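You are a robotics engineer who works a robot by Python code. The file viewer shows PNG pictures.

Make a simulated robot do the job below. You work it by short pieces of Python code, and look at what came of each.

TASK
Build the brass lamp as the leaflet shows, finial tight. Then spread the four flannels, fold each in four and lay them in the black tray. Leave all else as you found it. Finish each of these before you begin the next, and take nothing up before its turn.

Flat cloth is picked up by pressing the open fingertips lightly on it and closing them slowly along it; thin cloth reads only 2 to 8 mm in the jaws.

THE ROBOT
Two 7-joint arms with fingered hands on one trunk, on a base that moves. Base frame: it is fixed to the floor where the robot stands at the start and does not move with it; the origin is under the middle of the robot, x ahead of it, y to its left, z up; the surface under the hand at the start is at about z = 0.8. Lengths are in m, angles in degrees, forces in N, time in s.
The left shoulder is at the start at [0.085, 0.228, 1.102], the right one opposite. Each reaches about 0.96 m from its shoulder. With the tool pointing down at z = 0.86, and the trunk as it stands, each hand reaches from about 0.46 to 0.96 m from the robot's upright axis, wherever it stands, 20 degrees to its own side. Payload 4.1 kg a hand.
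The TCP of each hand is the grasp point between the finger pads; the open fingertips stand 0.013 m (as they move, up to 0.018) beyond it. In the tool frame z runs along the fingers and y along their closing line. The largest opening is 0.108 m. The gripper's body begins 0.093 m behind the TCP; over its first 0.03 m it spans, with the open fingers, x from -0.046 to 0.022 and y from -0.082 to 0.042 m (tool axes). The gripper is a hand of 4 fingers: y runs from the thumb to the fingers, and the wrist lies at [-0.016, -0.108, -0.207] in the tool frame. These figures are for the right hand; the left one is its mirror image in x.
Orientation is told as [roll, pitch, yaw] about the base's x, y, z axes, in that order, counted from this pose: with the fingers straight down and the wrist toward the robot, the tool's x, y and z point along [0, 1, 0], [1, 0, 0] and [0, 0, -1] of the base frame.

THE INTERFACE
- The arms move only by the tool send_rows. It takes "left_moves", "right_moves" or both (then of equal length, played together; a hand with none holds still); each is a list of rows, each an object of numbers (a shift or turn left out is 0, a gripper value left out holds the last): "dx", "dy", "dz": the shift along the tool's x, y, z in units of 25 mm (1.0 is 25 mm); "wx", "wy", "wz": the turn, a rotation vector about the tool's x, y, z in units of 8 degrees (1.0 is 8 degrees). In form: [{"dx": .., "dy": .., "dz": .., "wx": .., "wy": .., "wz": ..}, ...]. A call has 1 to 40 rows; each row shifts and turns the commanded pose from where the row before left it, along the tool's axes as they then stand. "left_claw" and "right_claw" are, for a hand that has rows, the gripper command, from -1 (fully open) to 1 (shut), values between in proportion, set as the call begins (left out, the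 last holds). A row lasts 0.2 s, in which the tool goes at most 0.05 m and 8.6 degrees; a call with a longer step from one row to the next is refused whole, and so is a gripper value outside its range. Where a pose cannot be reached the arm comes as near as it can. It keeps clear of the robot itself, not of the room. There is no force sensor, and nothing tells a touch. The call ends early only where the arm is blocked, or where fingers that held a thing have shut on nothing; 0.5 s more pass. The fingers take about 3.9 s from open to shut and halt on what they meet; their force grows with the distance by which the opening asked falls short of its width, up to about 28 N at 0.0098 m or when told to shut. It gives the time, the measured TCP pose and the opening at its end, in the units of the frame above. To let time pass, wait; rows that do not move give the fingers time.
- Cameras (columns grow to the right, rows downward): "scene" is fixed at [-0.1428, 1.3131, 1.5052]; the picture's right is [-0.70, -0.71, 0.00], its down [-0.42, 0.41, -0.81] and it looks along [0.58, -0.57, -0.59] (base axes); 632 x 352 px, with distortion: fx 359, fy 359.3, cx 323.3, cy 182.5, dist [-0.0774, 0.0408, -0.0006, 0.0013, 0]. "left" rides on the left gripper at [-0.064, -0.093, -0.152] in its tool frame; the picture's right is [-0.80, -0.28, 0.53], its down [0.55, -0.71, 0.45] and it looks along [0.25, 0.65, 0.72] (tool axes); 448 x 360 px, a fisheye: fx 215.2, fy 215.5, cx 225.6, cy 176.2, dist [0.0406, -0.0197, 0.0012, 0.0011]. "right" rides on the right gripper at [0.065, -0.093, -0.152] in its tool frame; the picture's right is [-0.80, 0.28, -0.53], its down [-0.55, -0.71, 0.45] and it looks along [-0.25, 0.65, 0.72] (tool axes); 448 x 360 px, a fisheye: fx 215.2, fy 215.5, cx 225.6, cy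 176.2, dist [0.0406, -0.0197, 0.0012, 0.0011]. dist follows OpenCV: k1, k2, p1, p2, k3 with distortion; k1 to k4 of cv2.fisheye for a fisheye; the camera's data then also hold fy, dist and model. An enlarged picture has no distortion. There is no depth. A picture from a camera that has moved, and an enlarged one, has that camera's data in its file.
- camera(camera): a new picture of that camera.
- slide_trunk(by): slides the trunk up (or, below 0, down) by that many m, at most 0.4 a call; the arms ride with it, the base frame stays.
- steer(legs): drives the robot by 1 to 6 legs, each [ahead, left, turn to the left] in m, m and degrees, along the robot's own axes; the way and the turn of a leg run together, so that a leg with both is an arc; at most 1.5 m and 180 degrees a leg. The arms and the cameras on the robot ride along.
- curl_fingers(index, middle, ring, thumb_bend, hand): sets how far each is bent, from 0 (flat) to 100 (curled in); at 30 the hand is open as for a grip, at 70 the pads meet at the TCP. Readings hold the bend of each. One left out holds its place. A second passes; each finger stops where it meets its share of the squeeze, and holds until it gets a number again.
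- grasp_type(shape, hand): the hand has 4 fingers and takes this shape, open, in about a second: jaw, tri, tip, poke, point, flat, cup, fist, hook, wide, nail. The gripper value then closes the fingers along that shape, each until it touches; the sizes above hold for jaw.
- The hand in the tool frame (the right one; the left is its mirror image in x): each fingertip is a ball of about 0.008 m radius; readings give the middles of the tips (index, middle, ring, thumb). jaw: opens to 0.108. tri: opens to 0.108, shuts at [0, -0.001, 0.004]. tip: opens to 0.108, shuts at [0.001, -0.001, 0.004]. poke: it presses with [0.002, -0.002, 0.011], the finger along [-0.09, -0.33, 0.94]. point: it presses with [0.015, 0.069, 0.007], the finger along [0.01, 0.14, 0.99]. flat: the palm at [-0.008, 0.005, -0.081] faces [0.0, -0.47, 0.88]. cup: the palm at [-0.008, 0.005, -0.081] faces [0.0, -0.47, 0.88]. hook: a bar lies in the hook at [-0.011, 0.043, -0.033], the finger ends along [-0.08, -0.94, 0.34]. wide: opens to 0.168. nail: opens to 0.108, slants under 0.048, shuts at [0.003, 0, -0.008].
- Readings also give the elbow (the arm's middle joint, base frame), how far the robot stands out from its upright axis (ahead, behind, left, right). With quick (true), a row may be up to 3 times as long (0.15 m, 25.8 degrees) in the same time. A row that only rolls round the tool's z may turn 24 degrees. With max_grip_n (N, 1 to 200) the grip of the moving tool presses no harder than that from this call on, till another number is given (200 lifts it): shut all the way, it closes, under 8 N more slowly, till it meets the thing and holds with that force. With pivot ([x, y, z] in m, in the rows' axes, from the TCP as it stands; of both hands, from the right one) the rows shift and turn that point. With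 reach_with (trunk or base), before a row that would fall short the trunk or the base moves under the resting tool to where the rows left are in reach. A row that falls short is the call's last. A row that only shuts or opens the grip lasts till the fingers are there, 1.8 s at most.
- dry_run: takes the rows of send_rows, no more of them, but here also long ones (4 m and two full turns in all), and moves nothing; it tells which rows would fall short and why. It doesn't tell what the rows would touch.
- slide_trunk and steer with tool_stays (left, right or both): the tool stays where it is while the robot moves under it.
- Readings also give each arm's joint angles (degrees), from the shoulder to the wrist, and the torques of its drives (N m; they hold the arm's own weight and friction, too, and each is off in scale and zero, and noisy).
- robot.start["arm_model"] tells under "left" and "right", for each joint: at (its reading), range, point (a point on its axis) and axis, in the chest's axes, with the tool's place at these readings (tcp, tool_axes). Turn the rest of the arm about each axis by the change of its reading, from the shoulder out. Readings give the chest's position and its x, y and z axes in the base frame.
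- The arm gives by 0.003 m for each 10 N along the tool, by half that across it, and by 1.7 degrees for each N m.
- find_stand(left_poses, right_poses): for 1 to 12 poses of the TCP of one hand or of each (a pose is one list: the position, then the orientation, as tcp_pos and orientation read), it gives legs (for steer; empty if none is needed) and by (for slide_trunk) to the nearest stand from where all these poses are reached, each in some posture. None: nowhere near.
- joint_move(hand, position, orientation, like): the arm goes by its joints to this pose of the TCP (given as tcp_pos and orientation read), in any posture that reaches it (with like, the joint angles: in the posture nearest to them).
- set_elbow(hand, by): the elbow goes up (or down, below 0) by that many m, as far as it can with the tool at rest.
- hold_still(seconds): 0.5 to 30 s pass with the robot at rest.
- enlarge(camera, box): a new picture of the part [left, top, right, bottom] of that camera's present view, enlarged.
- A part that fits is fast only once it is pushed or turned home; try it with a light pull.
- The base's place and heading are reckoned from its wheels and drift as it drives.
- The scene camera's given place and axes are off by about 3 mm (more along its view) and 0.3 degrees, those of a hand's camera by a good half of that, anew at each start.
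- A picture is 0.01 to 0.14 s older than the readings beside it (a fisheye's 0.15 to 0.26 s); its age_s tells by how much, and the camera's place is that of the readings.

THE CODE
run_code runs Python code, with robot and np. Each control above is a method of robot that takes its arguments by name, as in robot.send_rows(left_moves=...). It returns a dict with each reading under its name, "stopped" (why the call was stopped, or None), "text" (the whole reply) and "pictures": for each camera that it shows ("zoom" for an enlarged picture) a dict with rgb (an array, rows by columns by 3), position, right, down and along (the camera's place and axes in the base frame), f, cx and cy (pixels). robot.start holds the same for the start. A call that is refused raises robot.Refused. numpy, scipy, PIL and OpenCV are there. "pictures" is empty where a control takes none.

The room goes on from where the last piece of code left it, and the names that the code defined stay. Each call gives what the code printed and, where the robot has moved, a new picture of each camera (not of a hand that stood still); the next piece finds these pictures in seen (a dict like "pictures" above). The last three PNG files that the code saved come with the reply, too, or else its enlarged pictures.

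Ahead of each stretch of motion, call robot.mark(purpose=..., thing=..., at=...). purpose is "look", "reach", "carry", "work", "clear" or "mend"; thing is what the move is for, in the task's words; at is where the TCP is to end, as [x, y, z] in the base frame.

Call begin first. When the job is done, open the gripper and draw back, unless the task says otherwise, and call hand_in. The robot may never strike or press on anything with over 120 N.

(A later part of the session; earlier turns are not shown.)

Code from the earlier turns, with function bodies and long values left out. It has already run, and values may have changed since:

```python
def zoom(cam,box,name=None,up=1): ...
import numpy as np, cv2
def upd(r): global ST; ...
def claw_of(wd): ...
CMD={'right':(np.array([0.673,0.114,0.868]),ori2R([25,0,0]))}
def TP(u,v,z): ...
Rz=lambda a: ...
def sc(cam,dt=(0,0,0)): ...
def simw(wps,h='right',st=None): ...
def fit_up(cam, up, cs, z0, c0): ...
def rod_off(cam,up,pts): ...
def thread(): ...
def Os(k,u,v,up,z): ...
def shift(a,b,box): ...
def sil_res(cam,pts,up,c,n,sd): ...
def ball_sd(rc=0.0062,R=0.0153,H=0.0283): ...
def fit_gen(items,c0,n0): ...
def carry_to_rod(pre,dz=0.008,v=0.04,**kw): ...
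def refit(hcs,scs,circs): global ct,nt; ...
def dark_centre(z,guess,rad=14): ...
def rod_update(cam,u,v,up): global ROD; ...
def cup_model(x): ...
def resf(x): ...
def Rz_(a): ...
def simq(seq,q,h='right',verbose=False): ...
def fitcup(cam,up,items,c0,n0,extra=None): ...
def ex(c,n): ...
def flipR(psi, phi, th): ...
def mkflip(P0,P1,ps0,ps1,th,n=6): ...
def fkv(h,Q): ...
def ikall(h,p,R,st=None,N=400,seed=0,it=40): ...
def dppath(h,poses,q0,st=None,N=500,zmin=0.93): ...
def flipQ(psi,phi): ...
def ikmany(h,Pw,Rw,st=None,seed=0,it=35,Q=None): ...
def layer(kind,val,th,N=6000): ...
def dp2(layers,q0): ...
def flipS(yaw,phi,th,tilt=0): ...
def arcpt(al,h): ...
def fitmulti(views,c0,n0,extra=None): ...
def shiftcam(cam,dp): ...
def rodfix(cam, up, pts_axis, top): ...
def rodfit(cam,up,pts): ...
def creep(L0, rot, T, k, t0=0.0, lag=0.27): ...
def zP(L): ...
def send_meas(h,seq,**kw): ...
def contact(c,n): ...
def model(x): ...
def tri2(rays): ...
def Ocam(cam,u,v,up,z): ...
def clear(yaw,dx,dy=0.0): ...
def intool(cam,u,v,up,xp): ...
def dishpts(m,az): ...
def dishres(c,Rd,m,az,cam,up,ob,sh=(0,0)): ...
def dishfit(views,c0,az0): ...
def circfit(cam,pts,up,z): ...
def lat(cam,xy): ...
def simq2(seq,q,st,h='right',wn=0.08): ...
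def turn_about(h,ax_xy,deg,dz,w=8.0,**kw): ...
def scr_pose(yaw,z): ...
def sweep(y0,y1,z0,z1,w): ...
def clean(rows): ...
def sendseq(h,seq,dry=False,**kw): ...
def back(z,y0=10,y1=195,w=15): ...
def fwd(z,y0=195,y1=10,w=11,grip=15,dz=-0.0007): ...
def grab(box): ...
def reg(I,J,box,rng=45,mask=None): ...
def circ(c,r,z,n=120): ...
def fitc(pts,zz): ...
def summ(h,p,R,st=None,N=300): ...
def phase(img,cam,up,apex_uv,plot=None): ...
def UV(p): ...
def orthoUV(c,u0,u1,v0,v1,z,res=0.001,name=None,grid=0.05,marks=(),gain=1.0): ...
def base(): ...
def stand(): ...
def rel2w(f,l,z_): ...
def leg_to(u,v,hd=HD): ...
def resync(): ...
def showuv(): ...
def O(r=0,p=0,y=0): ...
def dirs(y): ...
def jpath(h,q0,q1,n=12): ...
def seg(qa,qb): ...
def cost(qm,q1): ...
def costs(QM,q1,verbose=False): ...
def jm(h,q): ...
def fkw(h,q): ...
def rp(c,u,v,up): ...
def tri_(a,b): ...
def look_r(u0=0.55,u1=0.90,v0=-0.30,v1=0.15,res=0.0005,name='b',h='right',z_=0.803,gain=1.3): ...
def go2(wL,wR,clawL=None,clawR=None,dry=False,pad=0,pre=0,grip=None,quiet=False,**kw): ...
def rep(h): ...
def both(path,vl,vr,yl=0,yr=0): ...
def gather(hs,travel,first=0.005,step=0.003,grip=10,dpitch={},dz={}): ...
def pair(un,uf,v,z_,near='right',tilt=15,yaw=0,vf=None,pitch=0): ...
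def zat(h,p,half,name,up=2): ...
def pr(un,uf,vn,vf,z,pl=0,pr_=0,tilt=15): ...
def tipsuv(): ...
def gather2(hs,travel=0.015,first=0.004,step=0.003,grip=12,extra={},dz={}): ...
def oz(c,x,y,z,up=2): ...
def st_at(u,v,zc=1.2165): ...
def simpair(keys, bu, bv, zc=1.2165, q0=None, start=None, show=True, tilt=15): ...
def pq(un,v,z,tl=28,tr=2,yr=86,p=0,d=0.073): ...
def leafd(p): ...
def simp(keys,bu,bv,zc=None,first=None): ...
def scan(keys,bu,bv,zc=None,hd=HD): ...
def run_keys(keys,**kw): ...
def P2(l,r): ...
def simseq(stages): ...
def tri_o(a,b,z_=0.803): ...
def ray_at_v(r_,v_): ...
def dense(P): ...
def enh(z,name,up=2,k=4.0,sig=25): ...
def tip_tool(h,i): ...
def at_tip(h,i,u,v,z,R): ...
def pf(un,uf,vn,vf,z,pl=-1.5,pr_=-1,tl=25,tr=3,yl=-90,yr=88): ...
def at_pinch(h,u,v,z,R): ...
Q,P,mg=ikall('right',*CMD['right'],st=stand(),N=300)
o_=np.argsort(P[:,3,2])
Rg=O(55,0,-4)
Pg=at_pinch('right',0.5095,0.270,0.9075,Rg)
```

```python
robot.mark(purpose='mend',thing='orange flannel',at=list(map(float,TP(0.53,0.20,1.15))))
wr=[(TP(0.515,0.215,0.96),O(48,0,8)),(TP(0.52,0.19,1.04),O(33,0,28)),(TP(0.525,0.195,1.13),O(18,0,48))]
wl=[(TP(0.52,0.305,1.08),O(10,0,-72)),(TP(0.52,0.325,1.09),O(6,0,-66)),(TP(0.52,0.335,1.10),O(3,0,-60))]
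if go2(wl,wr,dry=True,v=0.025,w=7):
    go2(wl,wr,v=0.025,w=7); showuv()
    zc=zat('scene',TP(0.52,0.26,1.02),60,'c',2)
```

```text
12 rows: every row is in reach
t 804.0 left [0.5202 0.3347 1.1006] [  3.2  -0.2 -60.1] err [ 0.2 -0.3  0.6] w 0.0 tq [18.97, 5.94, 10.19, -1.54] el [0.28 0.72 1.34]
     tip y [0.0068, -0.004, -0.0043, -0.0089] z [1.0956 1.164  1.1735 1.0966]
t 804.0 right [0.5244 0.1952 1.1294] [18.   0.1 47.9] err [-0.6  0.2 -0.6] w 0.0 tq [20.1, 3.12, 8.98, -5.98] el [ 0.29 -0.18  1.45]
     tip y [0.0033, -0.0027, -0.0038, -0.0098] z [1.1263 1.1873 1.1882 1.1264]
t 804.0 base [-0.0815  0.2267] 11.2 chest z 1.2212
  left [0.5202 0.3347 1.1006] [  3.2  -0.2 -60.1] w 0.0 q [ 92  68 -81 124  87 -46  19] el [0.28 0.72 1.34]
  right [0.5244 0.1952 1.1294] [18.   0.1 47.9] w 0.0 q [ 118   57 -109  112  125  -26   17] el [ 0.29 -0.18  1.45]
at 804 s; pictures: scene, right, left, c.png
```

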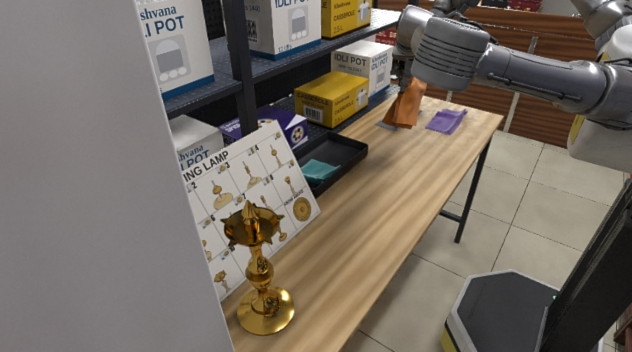

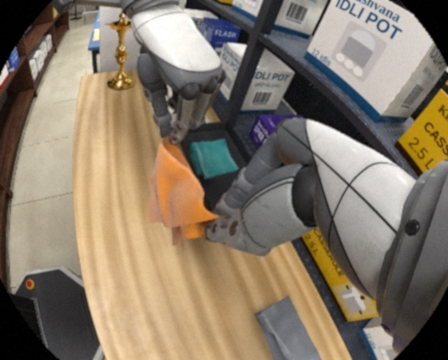

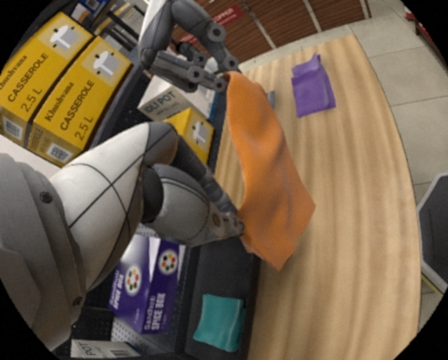

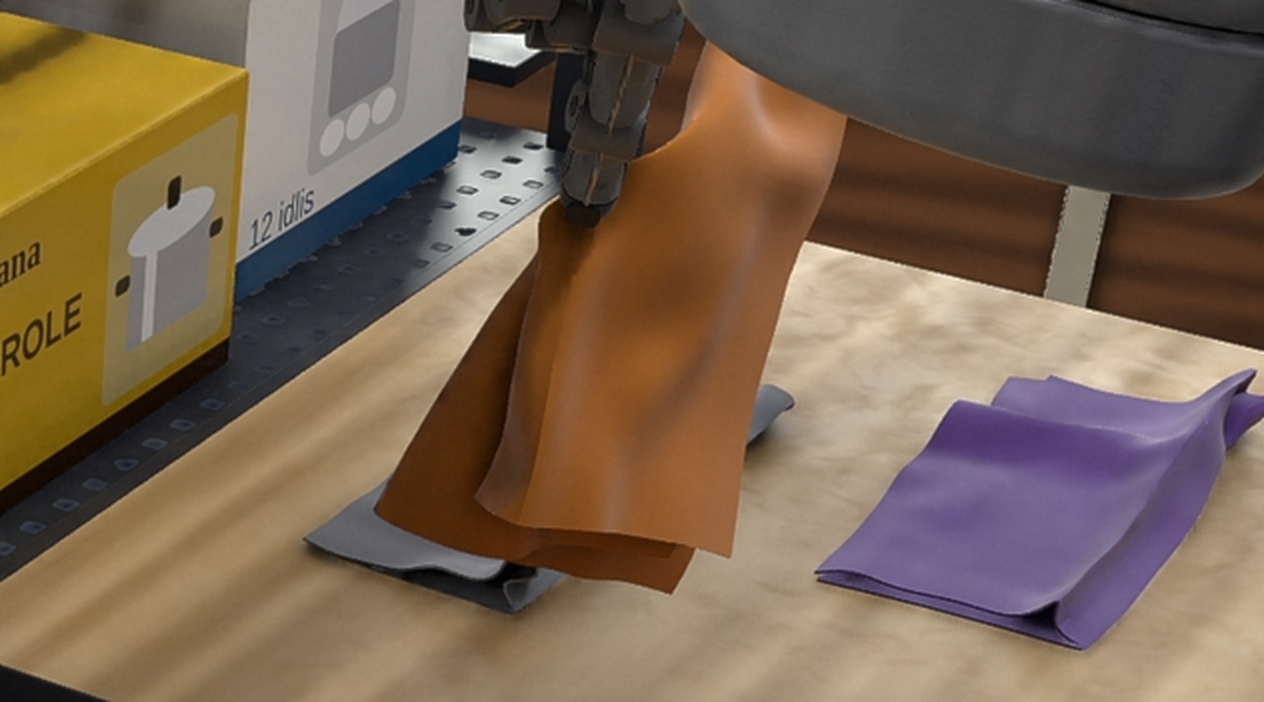

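```python
r=upd(robot.set_elbow(hand='right',by=-0.2)); print(r['stopped'])
r=upd(robot.set_elbow(hand='left',by=-0.15)); print(r['stopped']); showuv()
r=upd(robot.send_rows(left_moves=[{}],left_claw=claw_of(0.025)))
Lk=(TP(0.53,0.40,0.97),O(-35,0,-15))
wl=[(TP(0.52,0.38,1.11),O(0,0,-55)),(TP(0.525,0.41,1.04),O(-18,0,-35)),Lk]; wr=[(TP(0.525,0.20,1.14),O(18,0,44)),(TP(0.53,0.24,1.165),O(16,0,25))]
if go2(wl,wr,dry=True,v=0.03,w=8):
    go2(wl,wr,v=0.03,w=8,clawL=claw_of(0.045)); r=upd(robot.hold_still(seconds=0.5)); showuv()
    zc=zat('scene',TP(0.53,0.24,0.99),75,'c',2); zl=zat('left',TP(0.53,0.24,0.98),120,'b',2)
```

```text
None
None
t 807.6 base [-0.0815  0.2267] 11.2 chest z 1.2215
  left [0.5198 0.3344 1.1002] [  3.1   0.1 -60.1] w 0.0 q [ 64  56 -43 122  79 -74  15] el [0.3  0.71 1.19]
  right [0.5236 0.1948 1.1299] [18.   0.1 47.9] w 0.0 q [ 77  54 -55 114  92 -62  34] el [ 0.33 -0.23  1.25]
10 rows: every row is in reach
t 813.3 left [0.5297 0.3996 0.9702] [-35.1  -0.1 -15.2] err [-0.3 -0.4  0.2] w 0.0425 tq [16.8, 12.83, 10.2, 4.01] el [0.19 0.77 1.08]
     tip y [0.0299, -0.0041, -0.0074, -0.0306] z [0.9662 1.0063 1.0041 0.9657]
t 813.3 right [0.529  0.2392 1.1651] [16.1  0.  24.9] err [-1.  -0.8  0.1] w 0.0 tq [20.87, 5.4, 10.69, -3.12] el [ 0.35 -0.19  1.27]
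     tip y [0.0019, -0.0027, -0.0038, -0.0098] z [1.1622 1.2239 1.2255 1.162 ]
t 814.1 base [-0.0815  0.2267] 11.2 chest z 1.2212
  left [0.5298 0.3998 0.9702] [-35.1  -0.1 -15.2] w 0.0425 q [ 34  59 -35 120  68 -52  52] el [0.19 0.77 1.08]
  right [0.5289 0.2394 1.1651] [16.   0.  24.9] w 0.0 q [ 84  50 -59 119  72 -70  70] el [ 0.35 -0.19  1.27]
at 817 s; pictures: scene, right, left, c.png, b.png
```

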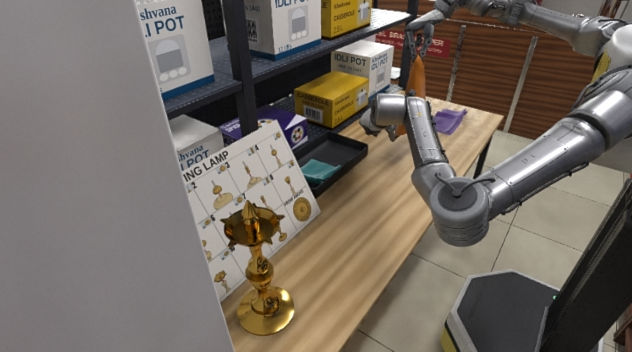

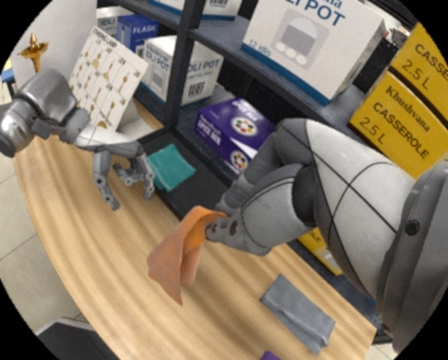

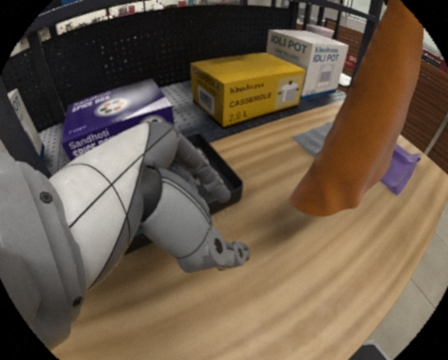

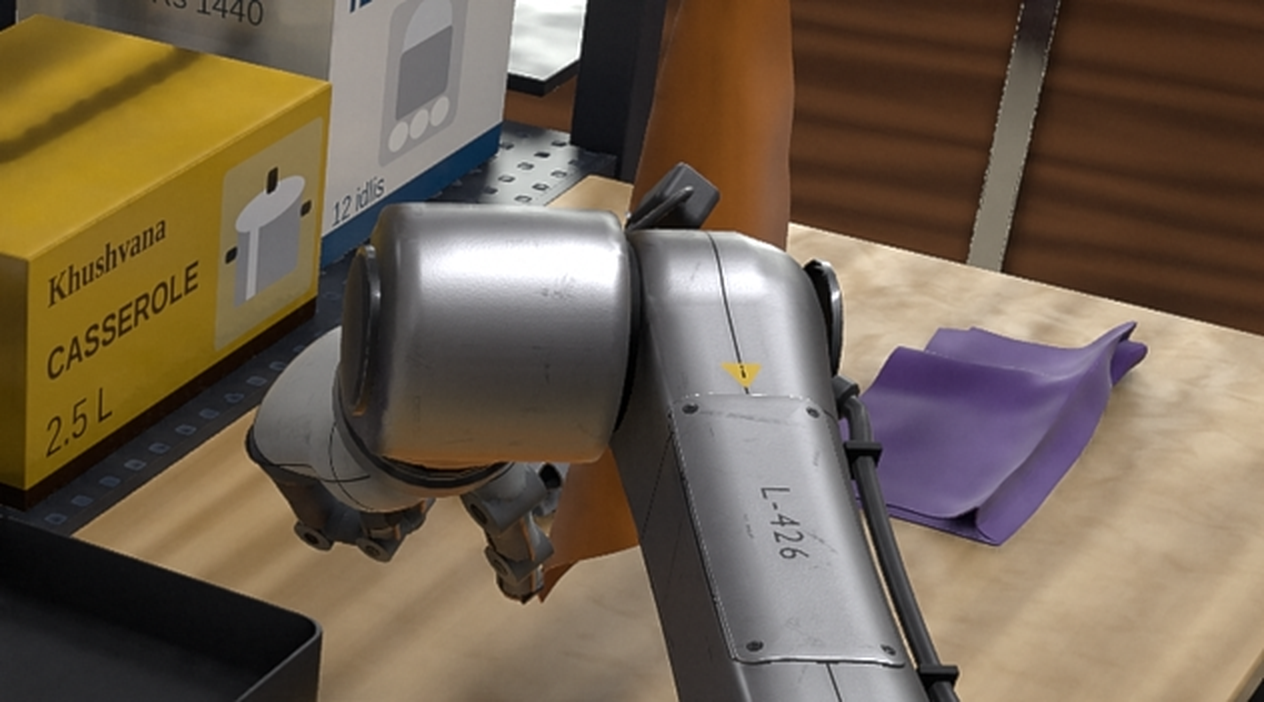

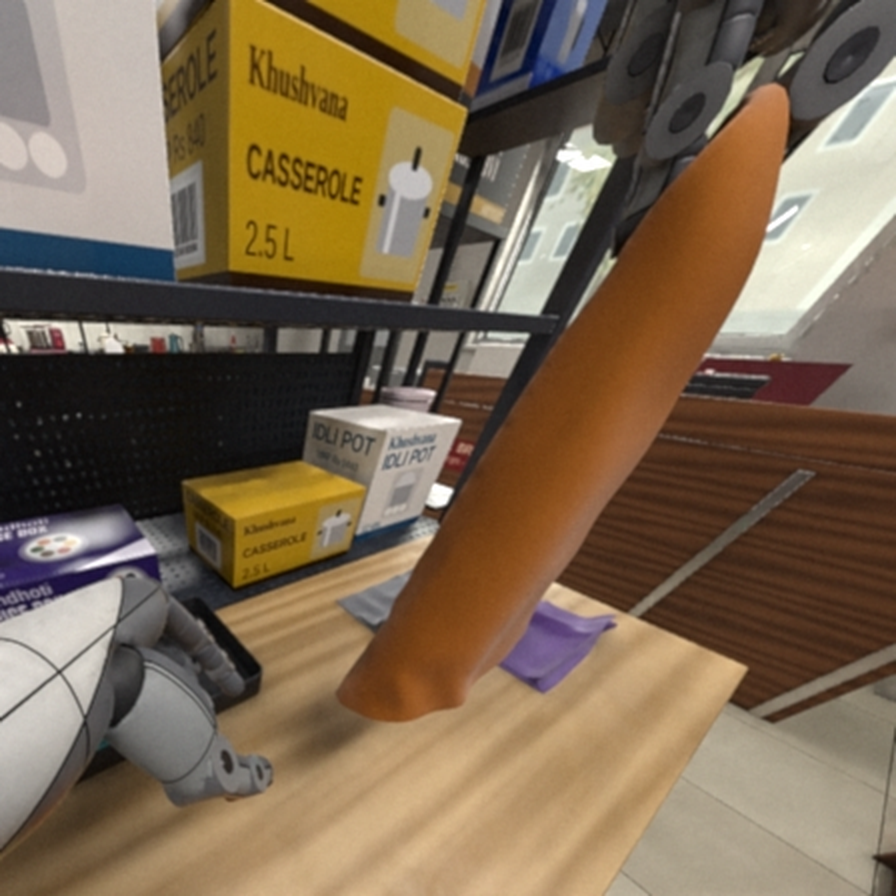

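```python
zr=zoom('right',[125,195,245,315],'a',2); zl=zoom('left',[275,110,415,250],'b',2)
print(UV(zr['position']),UV(zl['position']))
```

```text
[0.4365 0.2186 1.3288] [0.4492 0.4575 1.1308]
at 819 s; pictures: a.png, b.png
```

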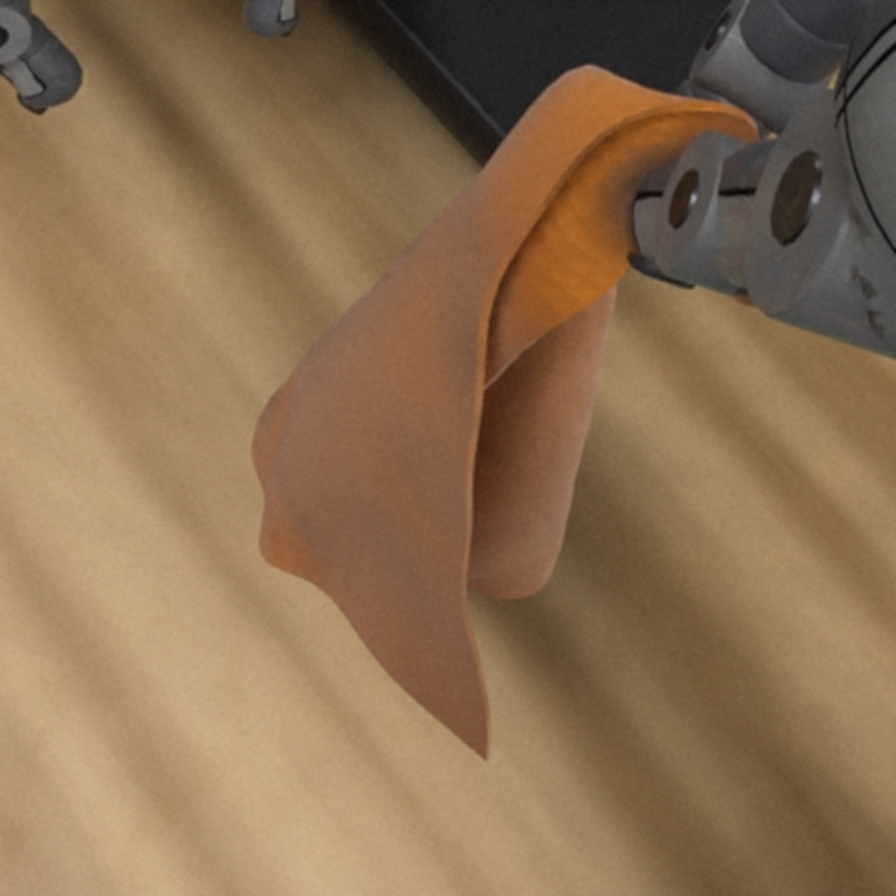

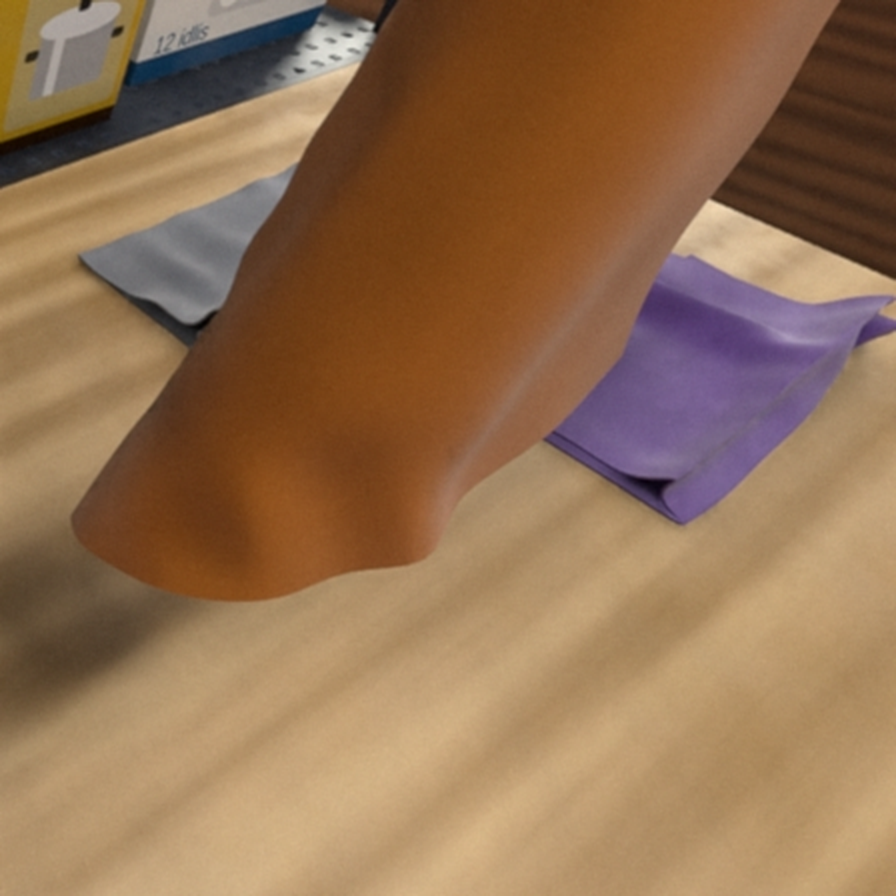

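```python
print('corner',tri_(rp(zl,622,352,2),rp(zr,487,758,2)),'bend',tri_(rp(zl,432,550,2),rp(zr,262,555,2)))
EL=dense([(622,352),(580,405),(520,455),(465,495),(440,535)])
for x,y in ((440,720),(390,672),(350,620),(320,585)): print('lower edge',min((tri_(rp(zl,a,b,2),rp(zr,x,y,2)) for a,b in EL),key=lambda t:t[1]))
EU=dense([(622,352),(645,300),(680,235),(740,150),(830,10)])
for x,y in ((488,710),(478,650),(468,580),(472,480)): print('upper edge',min((tri_(rp(zl,a,b,2),rp(zr,x,y,2)) for a,b in EU),key=lambda t:t[1]))
simseq([(-0.0815,0.2267,[P2((0.53,0.40,0.96,-45,0,25),(0.58,0.25,1.165,10,0,-10)),P2((0.50,0.33,0.945,-58,0,70),(0.62,0.27,1.165,5,0,-45)),P2((0.555,0.285,0.945,-58,0,85),(0.62,0.27,1.165,5,0,-45)),
   P2((0.53,0.36,1.02,-30,0,45),(0.58,0.2,1.12,8,0,-20)),P2((0.55,0.375,1.07,-8,0,0),(0.55,0.155,1.07,8,0,0))])])
```

```text
corner (array([0.4781, 0.1985, 0.9881]), np.float64(0.8)) bend (array([0.4704, 0.2687, 0.9657]), np.float64(0.9))
lower edge (array([0.4809, 0.2103, 0.9334]), np.float64(0.0))
lower edge (array([0.4779, 0.2277, 0.9422]), np.float64(0.1))
lower edge (array([0.4764, 0.2431, 0.9572]), np.float64(0.0))
lower edge (array([0.4751, 0.2535, 0.9668]), np.float64(0.1))
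upper edge (array([0.4812, 0.2057, 1.0031]), np.float64(0.0))
upper edge (array([0.4836, 0.216 , 1.0241]), np.float64(0.1))
upper edge (array([0.4852, 0.2264, 1.0542]), np.float64(0.1))
upper edge (array([0.4893, 0.2375, 1.0737]), np.float64(3.7))
base -0.0815 0.2267
   left [0.53 0.4  0.96] e 0.000 m 15 q [ 18.  42. -30. 129.  17. -68.  97.] el [0.13 0.7  0.95] wr [0.37 0.5  1.1 ]
   left [0.5   0.33  0.945] e 0.000 m 14 q [  6.  -3. -36. 117. -51. -82. 117.] el [0.06 0.43 0.85] wr [0.29 0.29 1.04]
   left [0.555 0.285 0.945] e 0.000 m 10 q [ 18. -13. -33.  95. -62. -90. 131.] el [0.12 0.36 0.88] wr [0.36 0.19 1.04]
   left [0.53 0.36 1.02] e 0.000 m 5 q [  29.   -5.  -16.  123.  -22. -110.   66.] el [0.2  0.41 0.9 ] wr [0.37 0.37 1.19]
   left [0.55  0.375 1.07 ] e 0.025 m 1 q [  46.   32.  -25.  123.   37. -109.   58.] el [0.3  0.61 1.03] wr [0.44 0.42 1.27]
   right [0.58  0.25  1.165] e 0.000 m 27 q [ 99.  41. -77. 110.  66. -83. 105.] el [ 0.37 -0.11  1.34] wr [0.46 0.22 1.37]
   right [0.62  0.27  1.165] e 0.000 m 23 q [114.  25. -94.  86.  85. -92. 127.] el [0.36 0.02 1.41] wr [0.52 0.32 1.37]
   right [0.62  0.27  1.165] e 0.000 m 24 q [115.  25. -95.  86.  86. -91. 127.] el [0.36 0.02 1.41] wr [0.52 0.32 1.37]
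   right [0.58 0.2  1.12] e 0.000 m 26 q [106.  45. -94. 114.  68. -77. 119.] el [ 0.35 -0.12  1.39] wr [0.46 0.19 1.32]
   right [0.55  0.155 1.07 ] e 0.000 m 20 q [ 93.  56. -89. 124.  55. -68. 101.] el [ 0.33 -0.21  1.32] wr [0.44 0.11 1.27]
at 819 s; pictures: none, as the robot has not moved
```

```python
wr=[(TP(0.585,0.255,1.165),O(12,0,-15)),(TP(0.61,0.27,1.165),O(10,0,-65))]
wl=[(TP(0.51,0.40,0.985),O(-42,0,25)),(TP(0.505,0.345,1.0),O(-50,0,68))]
for a,b in ((wl,wr),(wl+[(TP(0.578,0.323,0.996),O(-50,0,70))],wr+[wr[-1]]),(wl+[(TP(0.578,0.323,0.996),O(-50,0,70)),(TP(0.56,0.37,1.02),O(-25,0,40)),(TP(0.55,0.385,1.06),O(-5,0,0))],wr+[wr[-1],(TP(0.58,0.22,1.12),O(8,0,-30)),(TP(0.55,0.17,1.06),O(5,0,0))])):
    go2(a,b,dry=True,v=0.03,w=8)
Q,P,mg=ikall('left',TP(0.578,0.323,0.996),O(-50,0,70),st=stand(),N=300)
o_=np.argsort(P[:,3,2])
for i in o_[::max(1,len(o_)//14)]: print(np.round(Q[i]),np.round(UV(P[i,3]),2),round(mg[i]))
```

```text
13 rows: every row is in reach
15 rows: every row is in reach
25 rows: every row is in reach
[  21.  -12.   -7.  124.  141.   89. -100.] [0.15 0.37 0.88] 11
[  19.  -21.   -2.  124.  137.   82. -107.] [0.13 0.32 0.89] 2
[ 20. -22. -15. 107. -52. -80.  93.] [0.13 0.31 0.9 ] 1
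[ 20. -22. -15. 107. -52. -80.  93.] [0.13 0.31 0.9 ] 1
[  37.   18.  -48.  113.  -20. -109.  134.] [0.25 0.53 0.94] 6
[  41.   23.  -54.  115.  -13. -111.  141.] [0.27 0.56 0.97] 4
[  60.   37.  -78.  120.   10. -112.  171.] [0.34 0.61 1.09] 1
[  65.   39.  -62.  115. -163.  110.  -24.] [0.35 0.61 1.14] 1
[  65.   39.  -63.  115. -163.  110.  -23.] [0.35 0.61 1.14] 1
[  76.   42.  -96.  123.   23. -106. -171.] [0.36 0.61 1.19] 1
[  76.   42.  -96.  123.   23. -106. -171.] [0.36 0.61 1.19] 1
[  89.   41. -109.  124.   30. -100. -159.] [0.38 0.59 1.26] 13
[  96.   38. -100.  110. -139.   94.    7.] [0.38 0.55 1.31] 21
[ 106.   35. -128.  125.   38.  -87. -144.] [0.38 0.52 1.36] 19
at 819 s; pictures: scene
```

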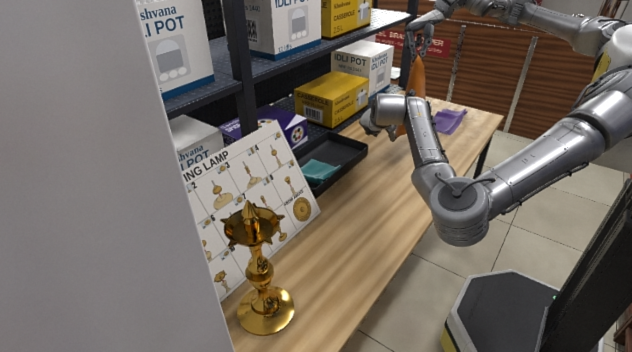

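```python
robot.mark(purpose='mend',thing='orange flannel',at=list(map(float,wl[-1][0])))
go2(wl,wr,v=0.03,w=8); r=upd(robot.hold_still(seconds=0.6)); showuv()
zc=zat('scene',TP(0.58,0.32,1.0),50,'c',2); zl=zat('left',TP(0.57,0.32,0.99),75,'b',2); zr=zat('right',TP(0.58,0.31,0.99),55,'a',2)
```

```text
t 821.8 left [0.5051 0.3443 1.0005] [-50.1   0.2  68. ] err [ 0.1 -0.7  0.5] w 0.0426 tq [13.07, 1.41, 4.55, 6.74] el [0.19 0.53 0.9 ]
     tip y [0.0299, -0.0041, -0.0074, -0.0306] z [0.9973 1.0259 1.0185 0.9961]
t 821.8 right [0.6086 0.2696 1.1651] [ 10.    0.  -64.8] err [-1.4 -0.4  0.1] w 0.0 tq [23.33, 9.21, 8.61, -4.82] el [0.37 0.03 1.39]
     tip y [0.0019, -0.0027, -0.0038, -0.0114] z [1.1618 1.2264 1.23   1.1622]
t 822.8 base [-0.0815  0.2267] 11.2 chest z 1.2213
  left [0.5051 0.3443 1.0005] [-50.1   0.1  68. ] w 0.0426 q [  27   15  -46  126  -29 -112  123] el [0.19 0.53 0.9 ]
  right [0.6086 0.2695 1.1651] [ 10.    0.  -64.7] w 0.0 q [ 112   23  -88   85   85 -105  148] el [0.37 0.03 1.39]
at 823 s; pictures: scene, right, left, c.png, b.png, a.png
```

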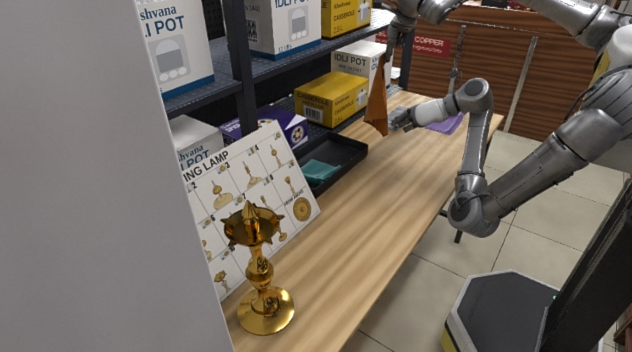

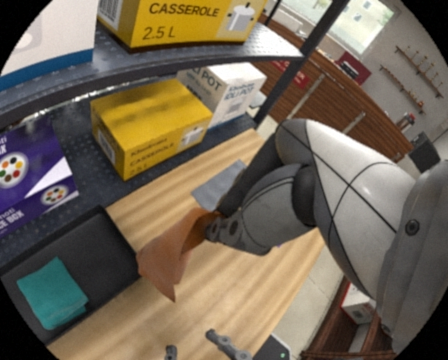

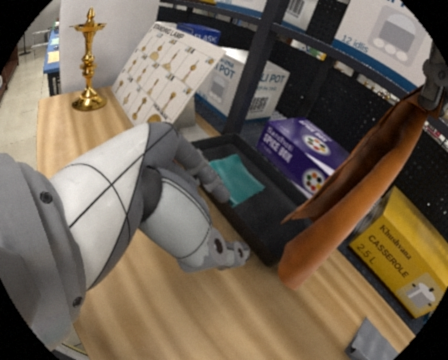

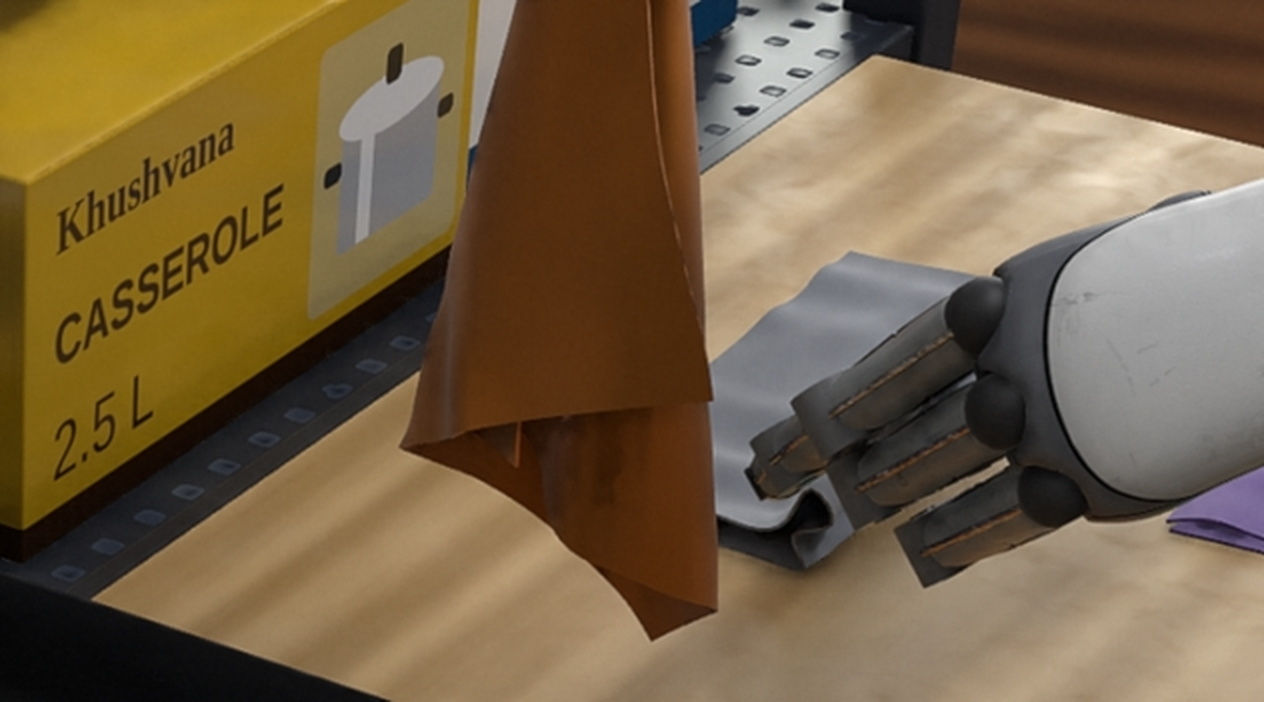

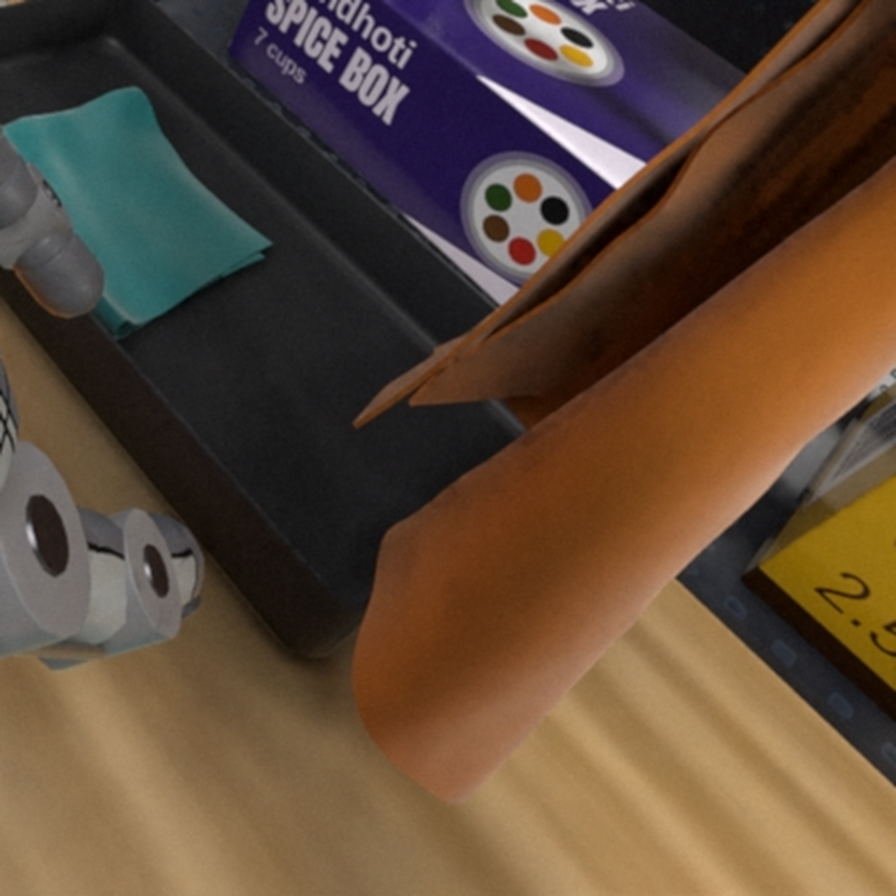

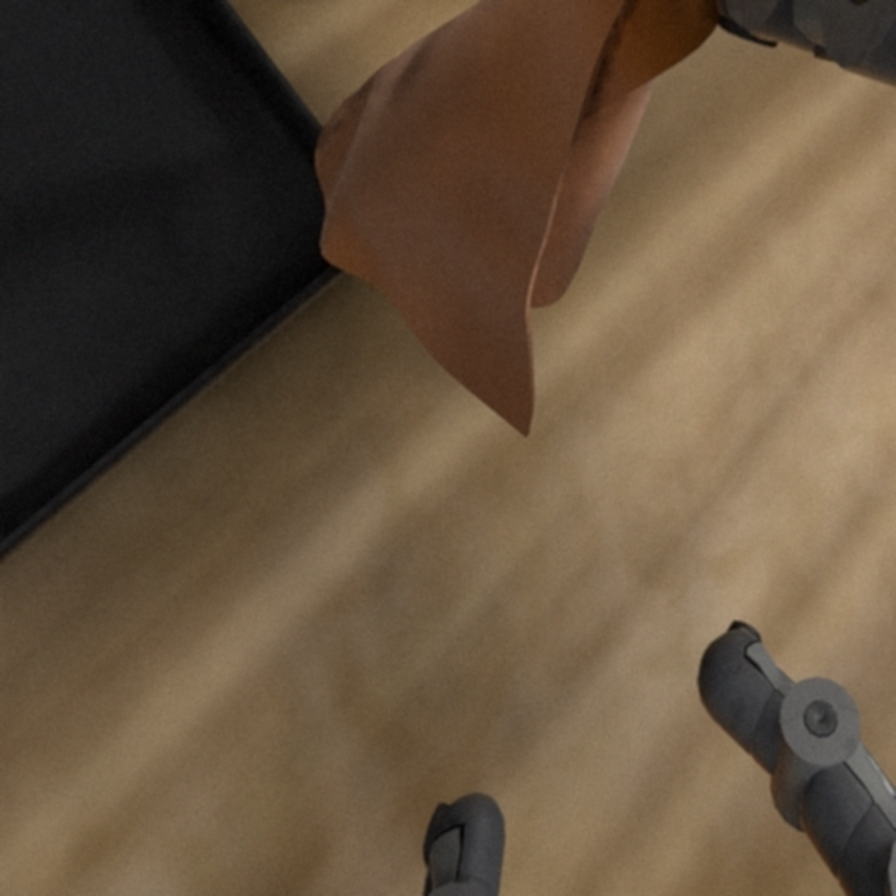

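```python
s=sc(zc,dt=tuple(TP(0.008,0.004,0.004)))
X,e=tri_(rp(zl,355,427,2),rp(zr,527,436,2)); print(X,e,tri_(rp(zl,355,427,2),rp(s,713,400,2)),'other',tri_(rp(zl,409,404,2),rp(s,516,465,2)))
print('lower edge far',tri_(rp(s,402,447,2),rp(zr,322,258,2)))
```

```text
[0.5646 0.3196 0.9824] 1.3 (array([0.563 , 0.3172, 0.9917]), np.float64(5.1)) other (array([0.6186, 0.3207, 0.957 ]), np.float64(5.5))
lower edge far (array([0.641 , 0.3355, 0.9664]), np.float64(8.3))
at 823 s; pictures: none, as the robot has not moved
```

```python
Rg=O(-50,0,71); Pg=at_pinch('left',0.576,0.321,0.988,Rg)
if go2([Pg],None,dry=True,v=0.02):
    go2([Pg],None,v=0.02)
    r=upd(robot.send_rows(left_moves=[{}]*2,left_claw=1,max_grip_n=16)); rep('left'); tipsuv()
    zl=zat('left',TP(0.576,0.321,0.988),55,'b',2); zr=zat('right',TP(0.576,0.321,0.988),35,'a',2)
```

```text
5 rows: every row is in reach
t 824.4 left [0.5737 0.3232 0.9906] [-49.7   0.   70.9] err [-0.1 -0.7  0. ] w 0.0426 tq [15.63, 0.81, 4.4, 7.14] el [0.22 0.49 0.91]
     tip y [0.0299, -0.0041, -0.0074, -0.0306] z [0.9874 1.0163 1.0091 0.9861]
t 827.3 left [0.5735 0.3233 0.9907] [-49.8   0.   70.9] err [-0.3 -0.6  0.1] w 0.0 tq [16.08, 0.71, 4.83, 6.87] el [0.22 0.49 0.91]
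     tip y [0.0039, -0.0032, -0.007, -0.0079] z [0.9907 1.0214 1.0133 0.9896]
left index [0.5786 0.3257 0.9907] thumb [0.5745 0.3146 0.9896]
right index [0.6126 0.2692 1.1618] thumb [0.6053 0.2804 1.1622]
at 828 s; pictures: scene, left, b.png, a.png
```

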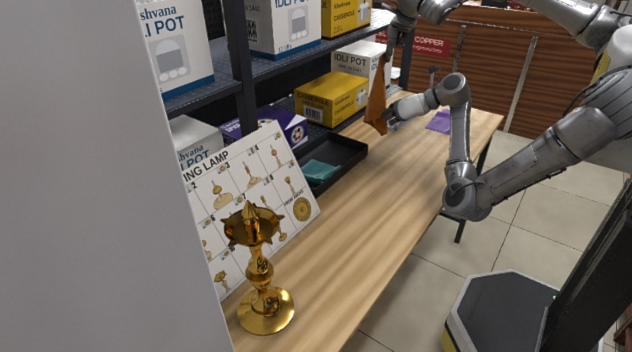

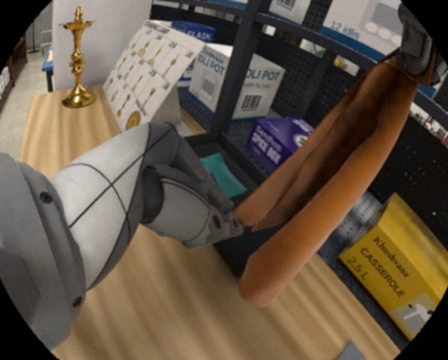

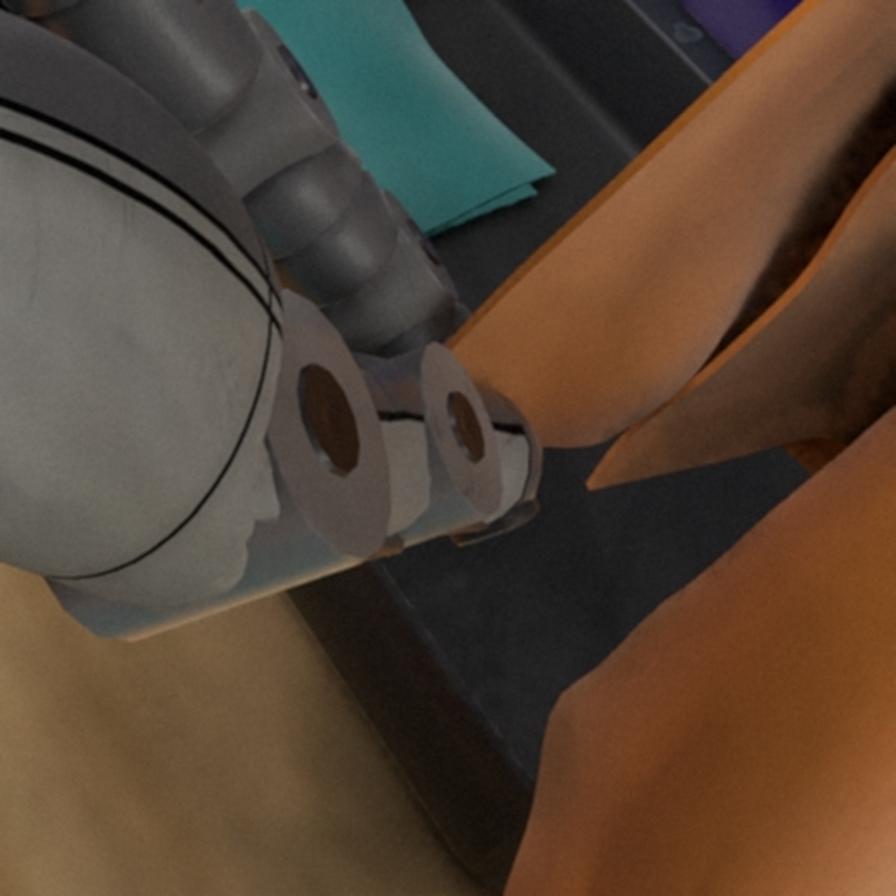

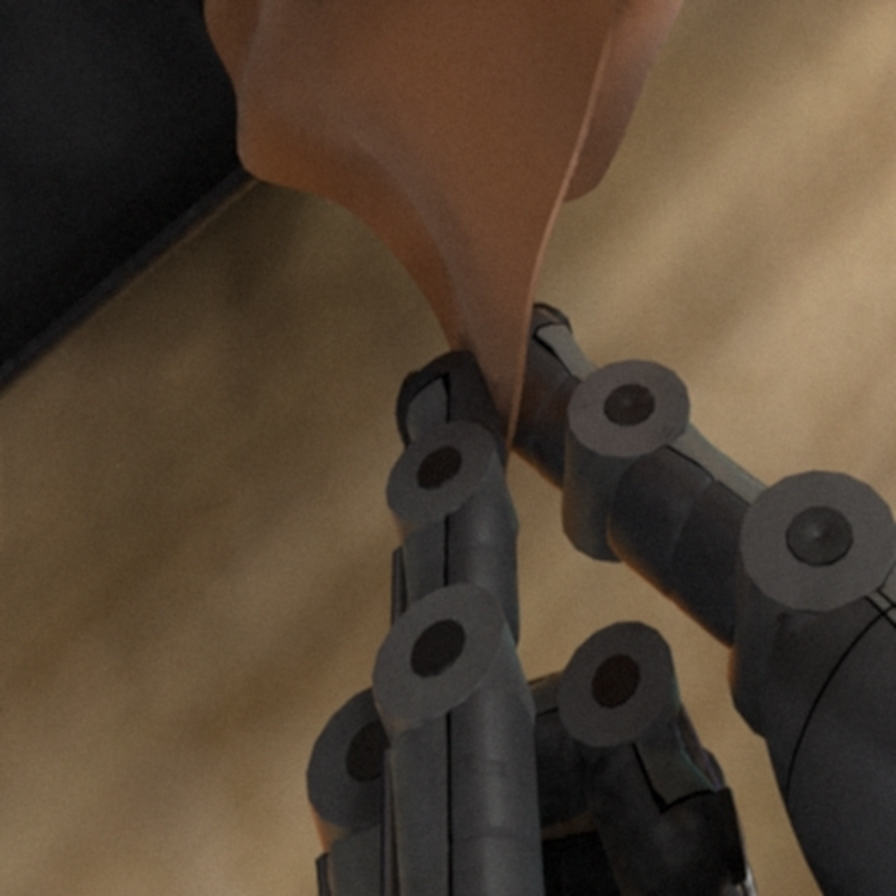

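```python
robot.mark(purpose='mend',thing='orange flannel',at=list(map(float,TP(0.55,0.375,1.07))))
wl=[(TP(0.56,0.37,1.025),O(-25,0,40)),(TP(0.55,0.377,1.075),O(-3,0,0))]; wr=[(TP(0.58,0.215,1.12),O(8,0,-30)),(TP(0.55,0.172,1.075),O(3,0,0))]
if go2(wl,wr,dry=True,v=0.03,w=7):
    go2(wl,wr,v=0.03,w=7); showuv()
    zc=zat('scene',TP(0.55,0.275,0.96),70,'c',2); zl=zat('left',TP(0.55,0.27,0.98),110,'b',2); zr=zat('right',TP(0.55,0.27,0.98),110,'a',2)
```

```text
14 rows: every row is in reach
t 832.4 left [0.55   0.3764 1.0759] [-3.  -0.2  0.3] err [-0.  -0.6  0.9] w 0.0 tq [19.7, 8.06, 8.64, 2.84] el [0.31 0.66 1.1 ]
     tip y [0.0039, -0.0021, -0.0041, -0.0079] z [1.073  1.1385 1.1461 1.0724]
t 832.4 right [0.5492 0.1715 1.0756] [ 3.1  0.2 -0.2] err [-0.8 -0.5  0.6] w 0.0 tq [20.59, 4.09, 9.71, -3.55] el [ 0.34 -0.18  1.36]
     tip y [0.0019, -0.0027, -0.0038, -0.0114] z [1.0719 1.1388 1.1447 1.0725]
t 832.4 base [-0.0815  0.2267] 11.2 chest z 1.2217
  left [0.55   0.3764 1.0759] [-3.  -0.2  0.3] w 0.0 q [  55   44  -38  125   44 -104   68] el [0.31 0.66 1.1 ]
  right [0.5492 0.1715 1.0756] [ 3.1  0.2 -0.2] w 0.0 q [100  53 -95 124  58 -70 103] el [ 0.34 -0.18  1.36]
at 834 s; pictures: scene, right, left, c.png, b.png, a.png
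```

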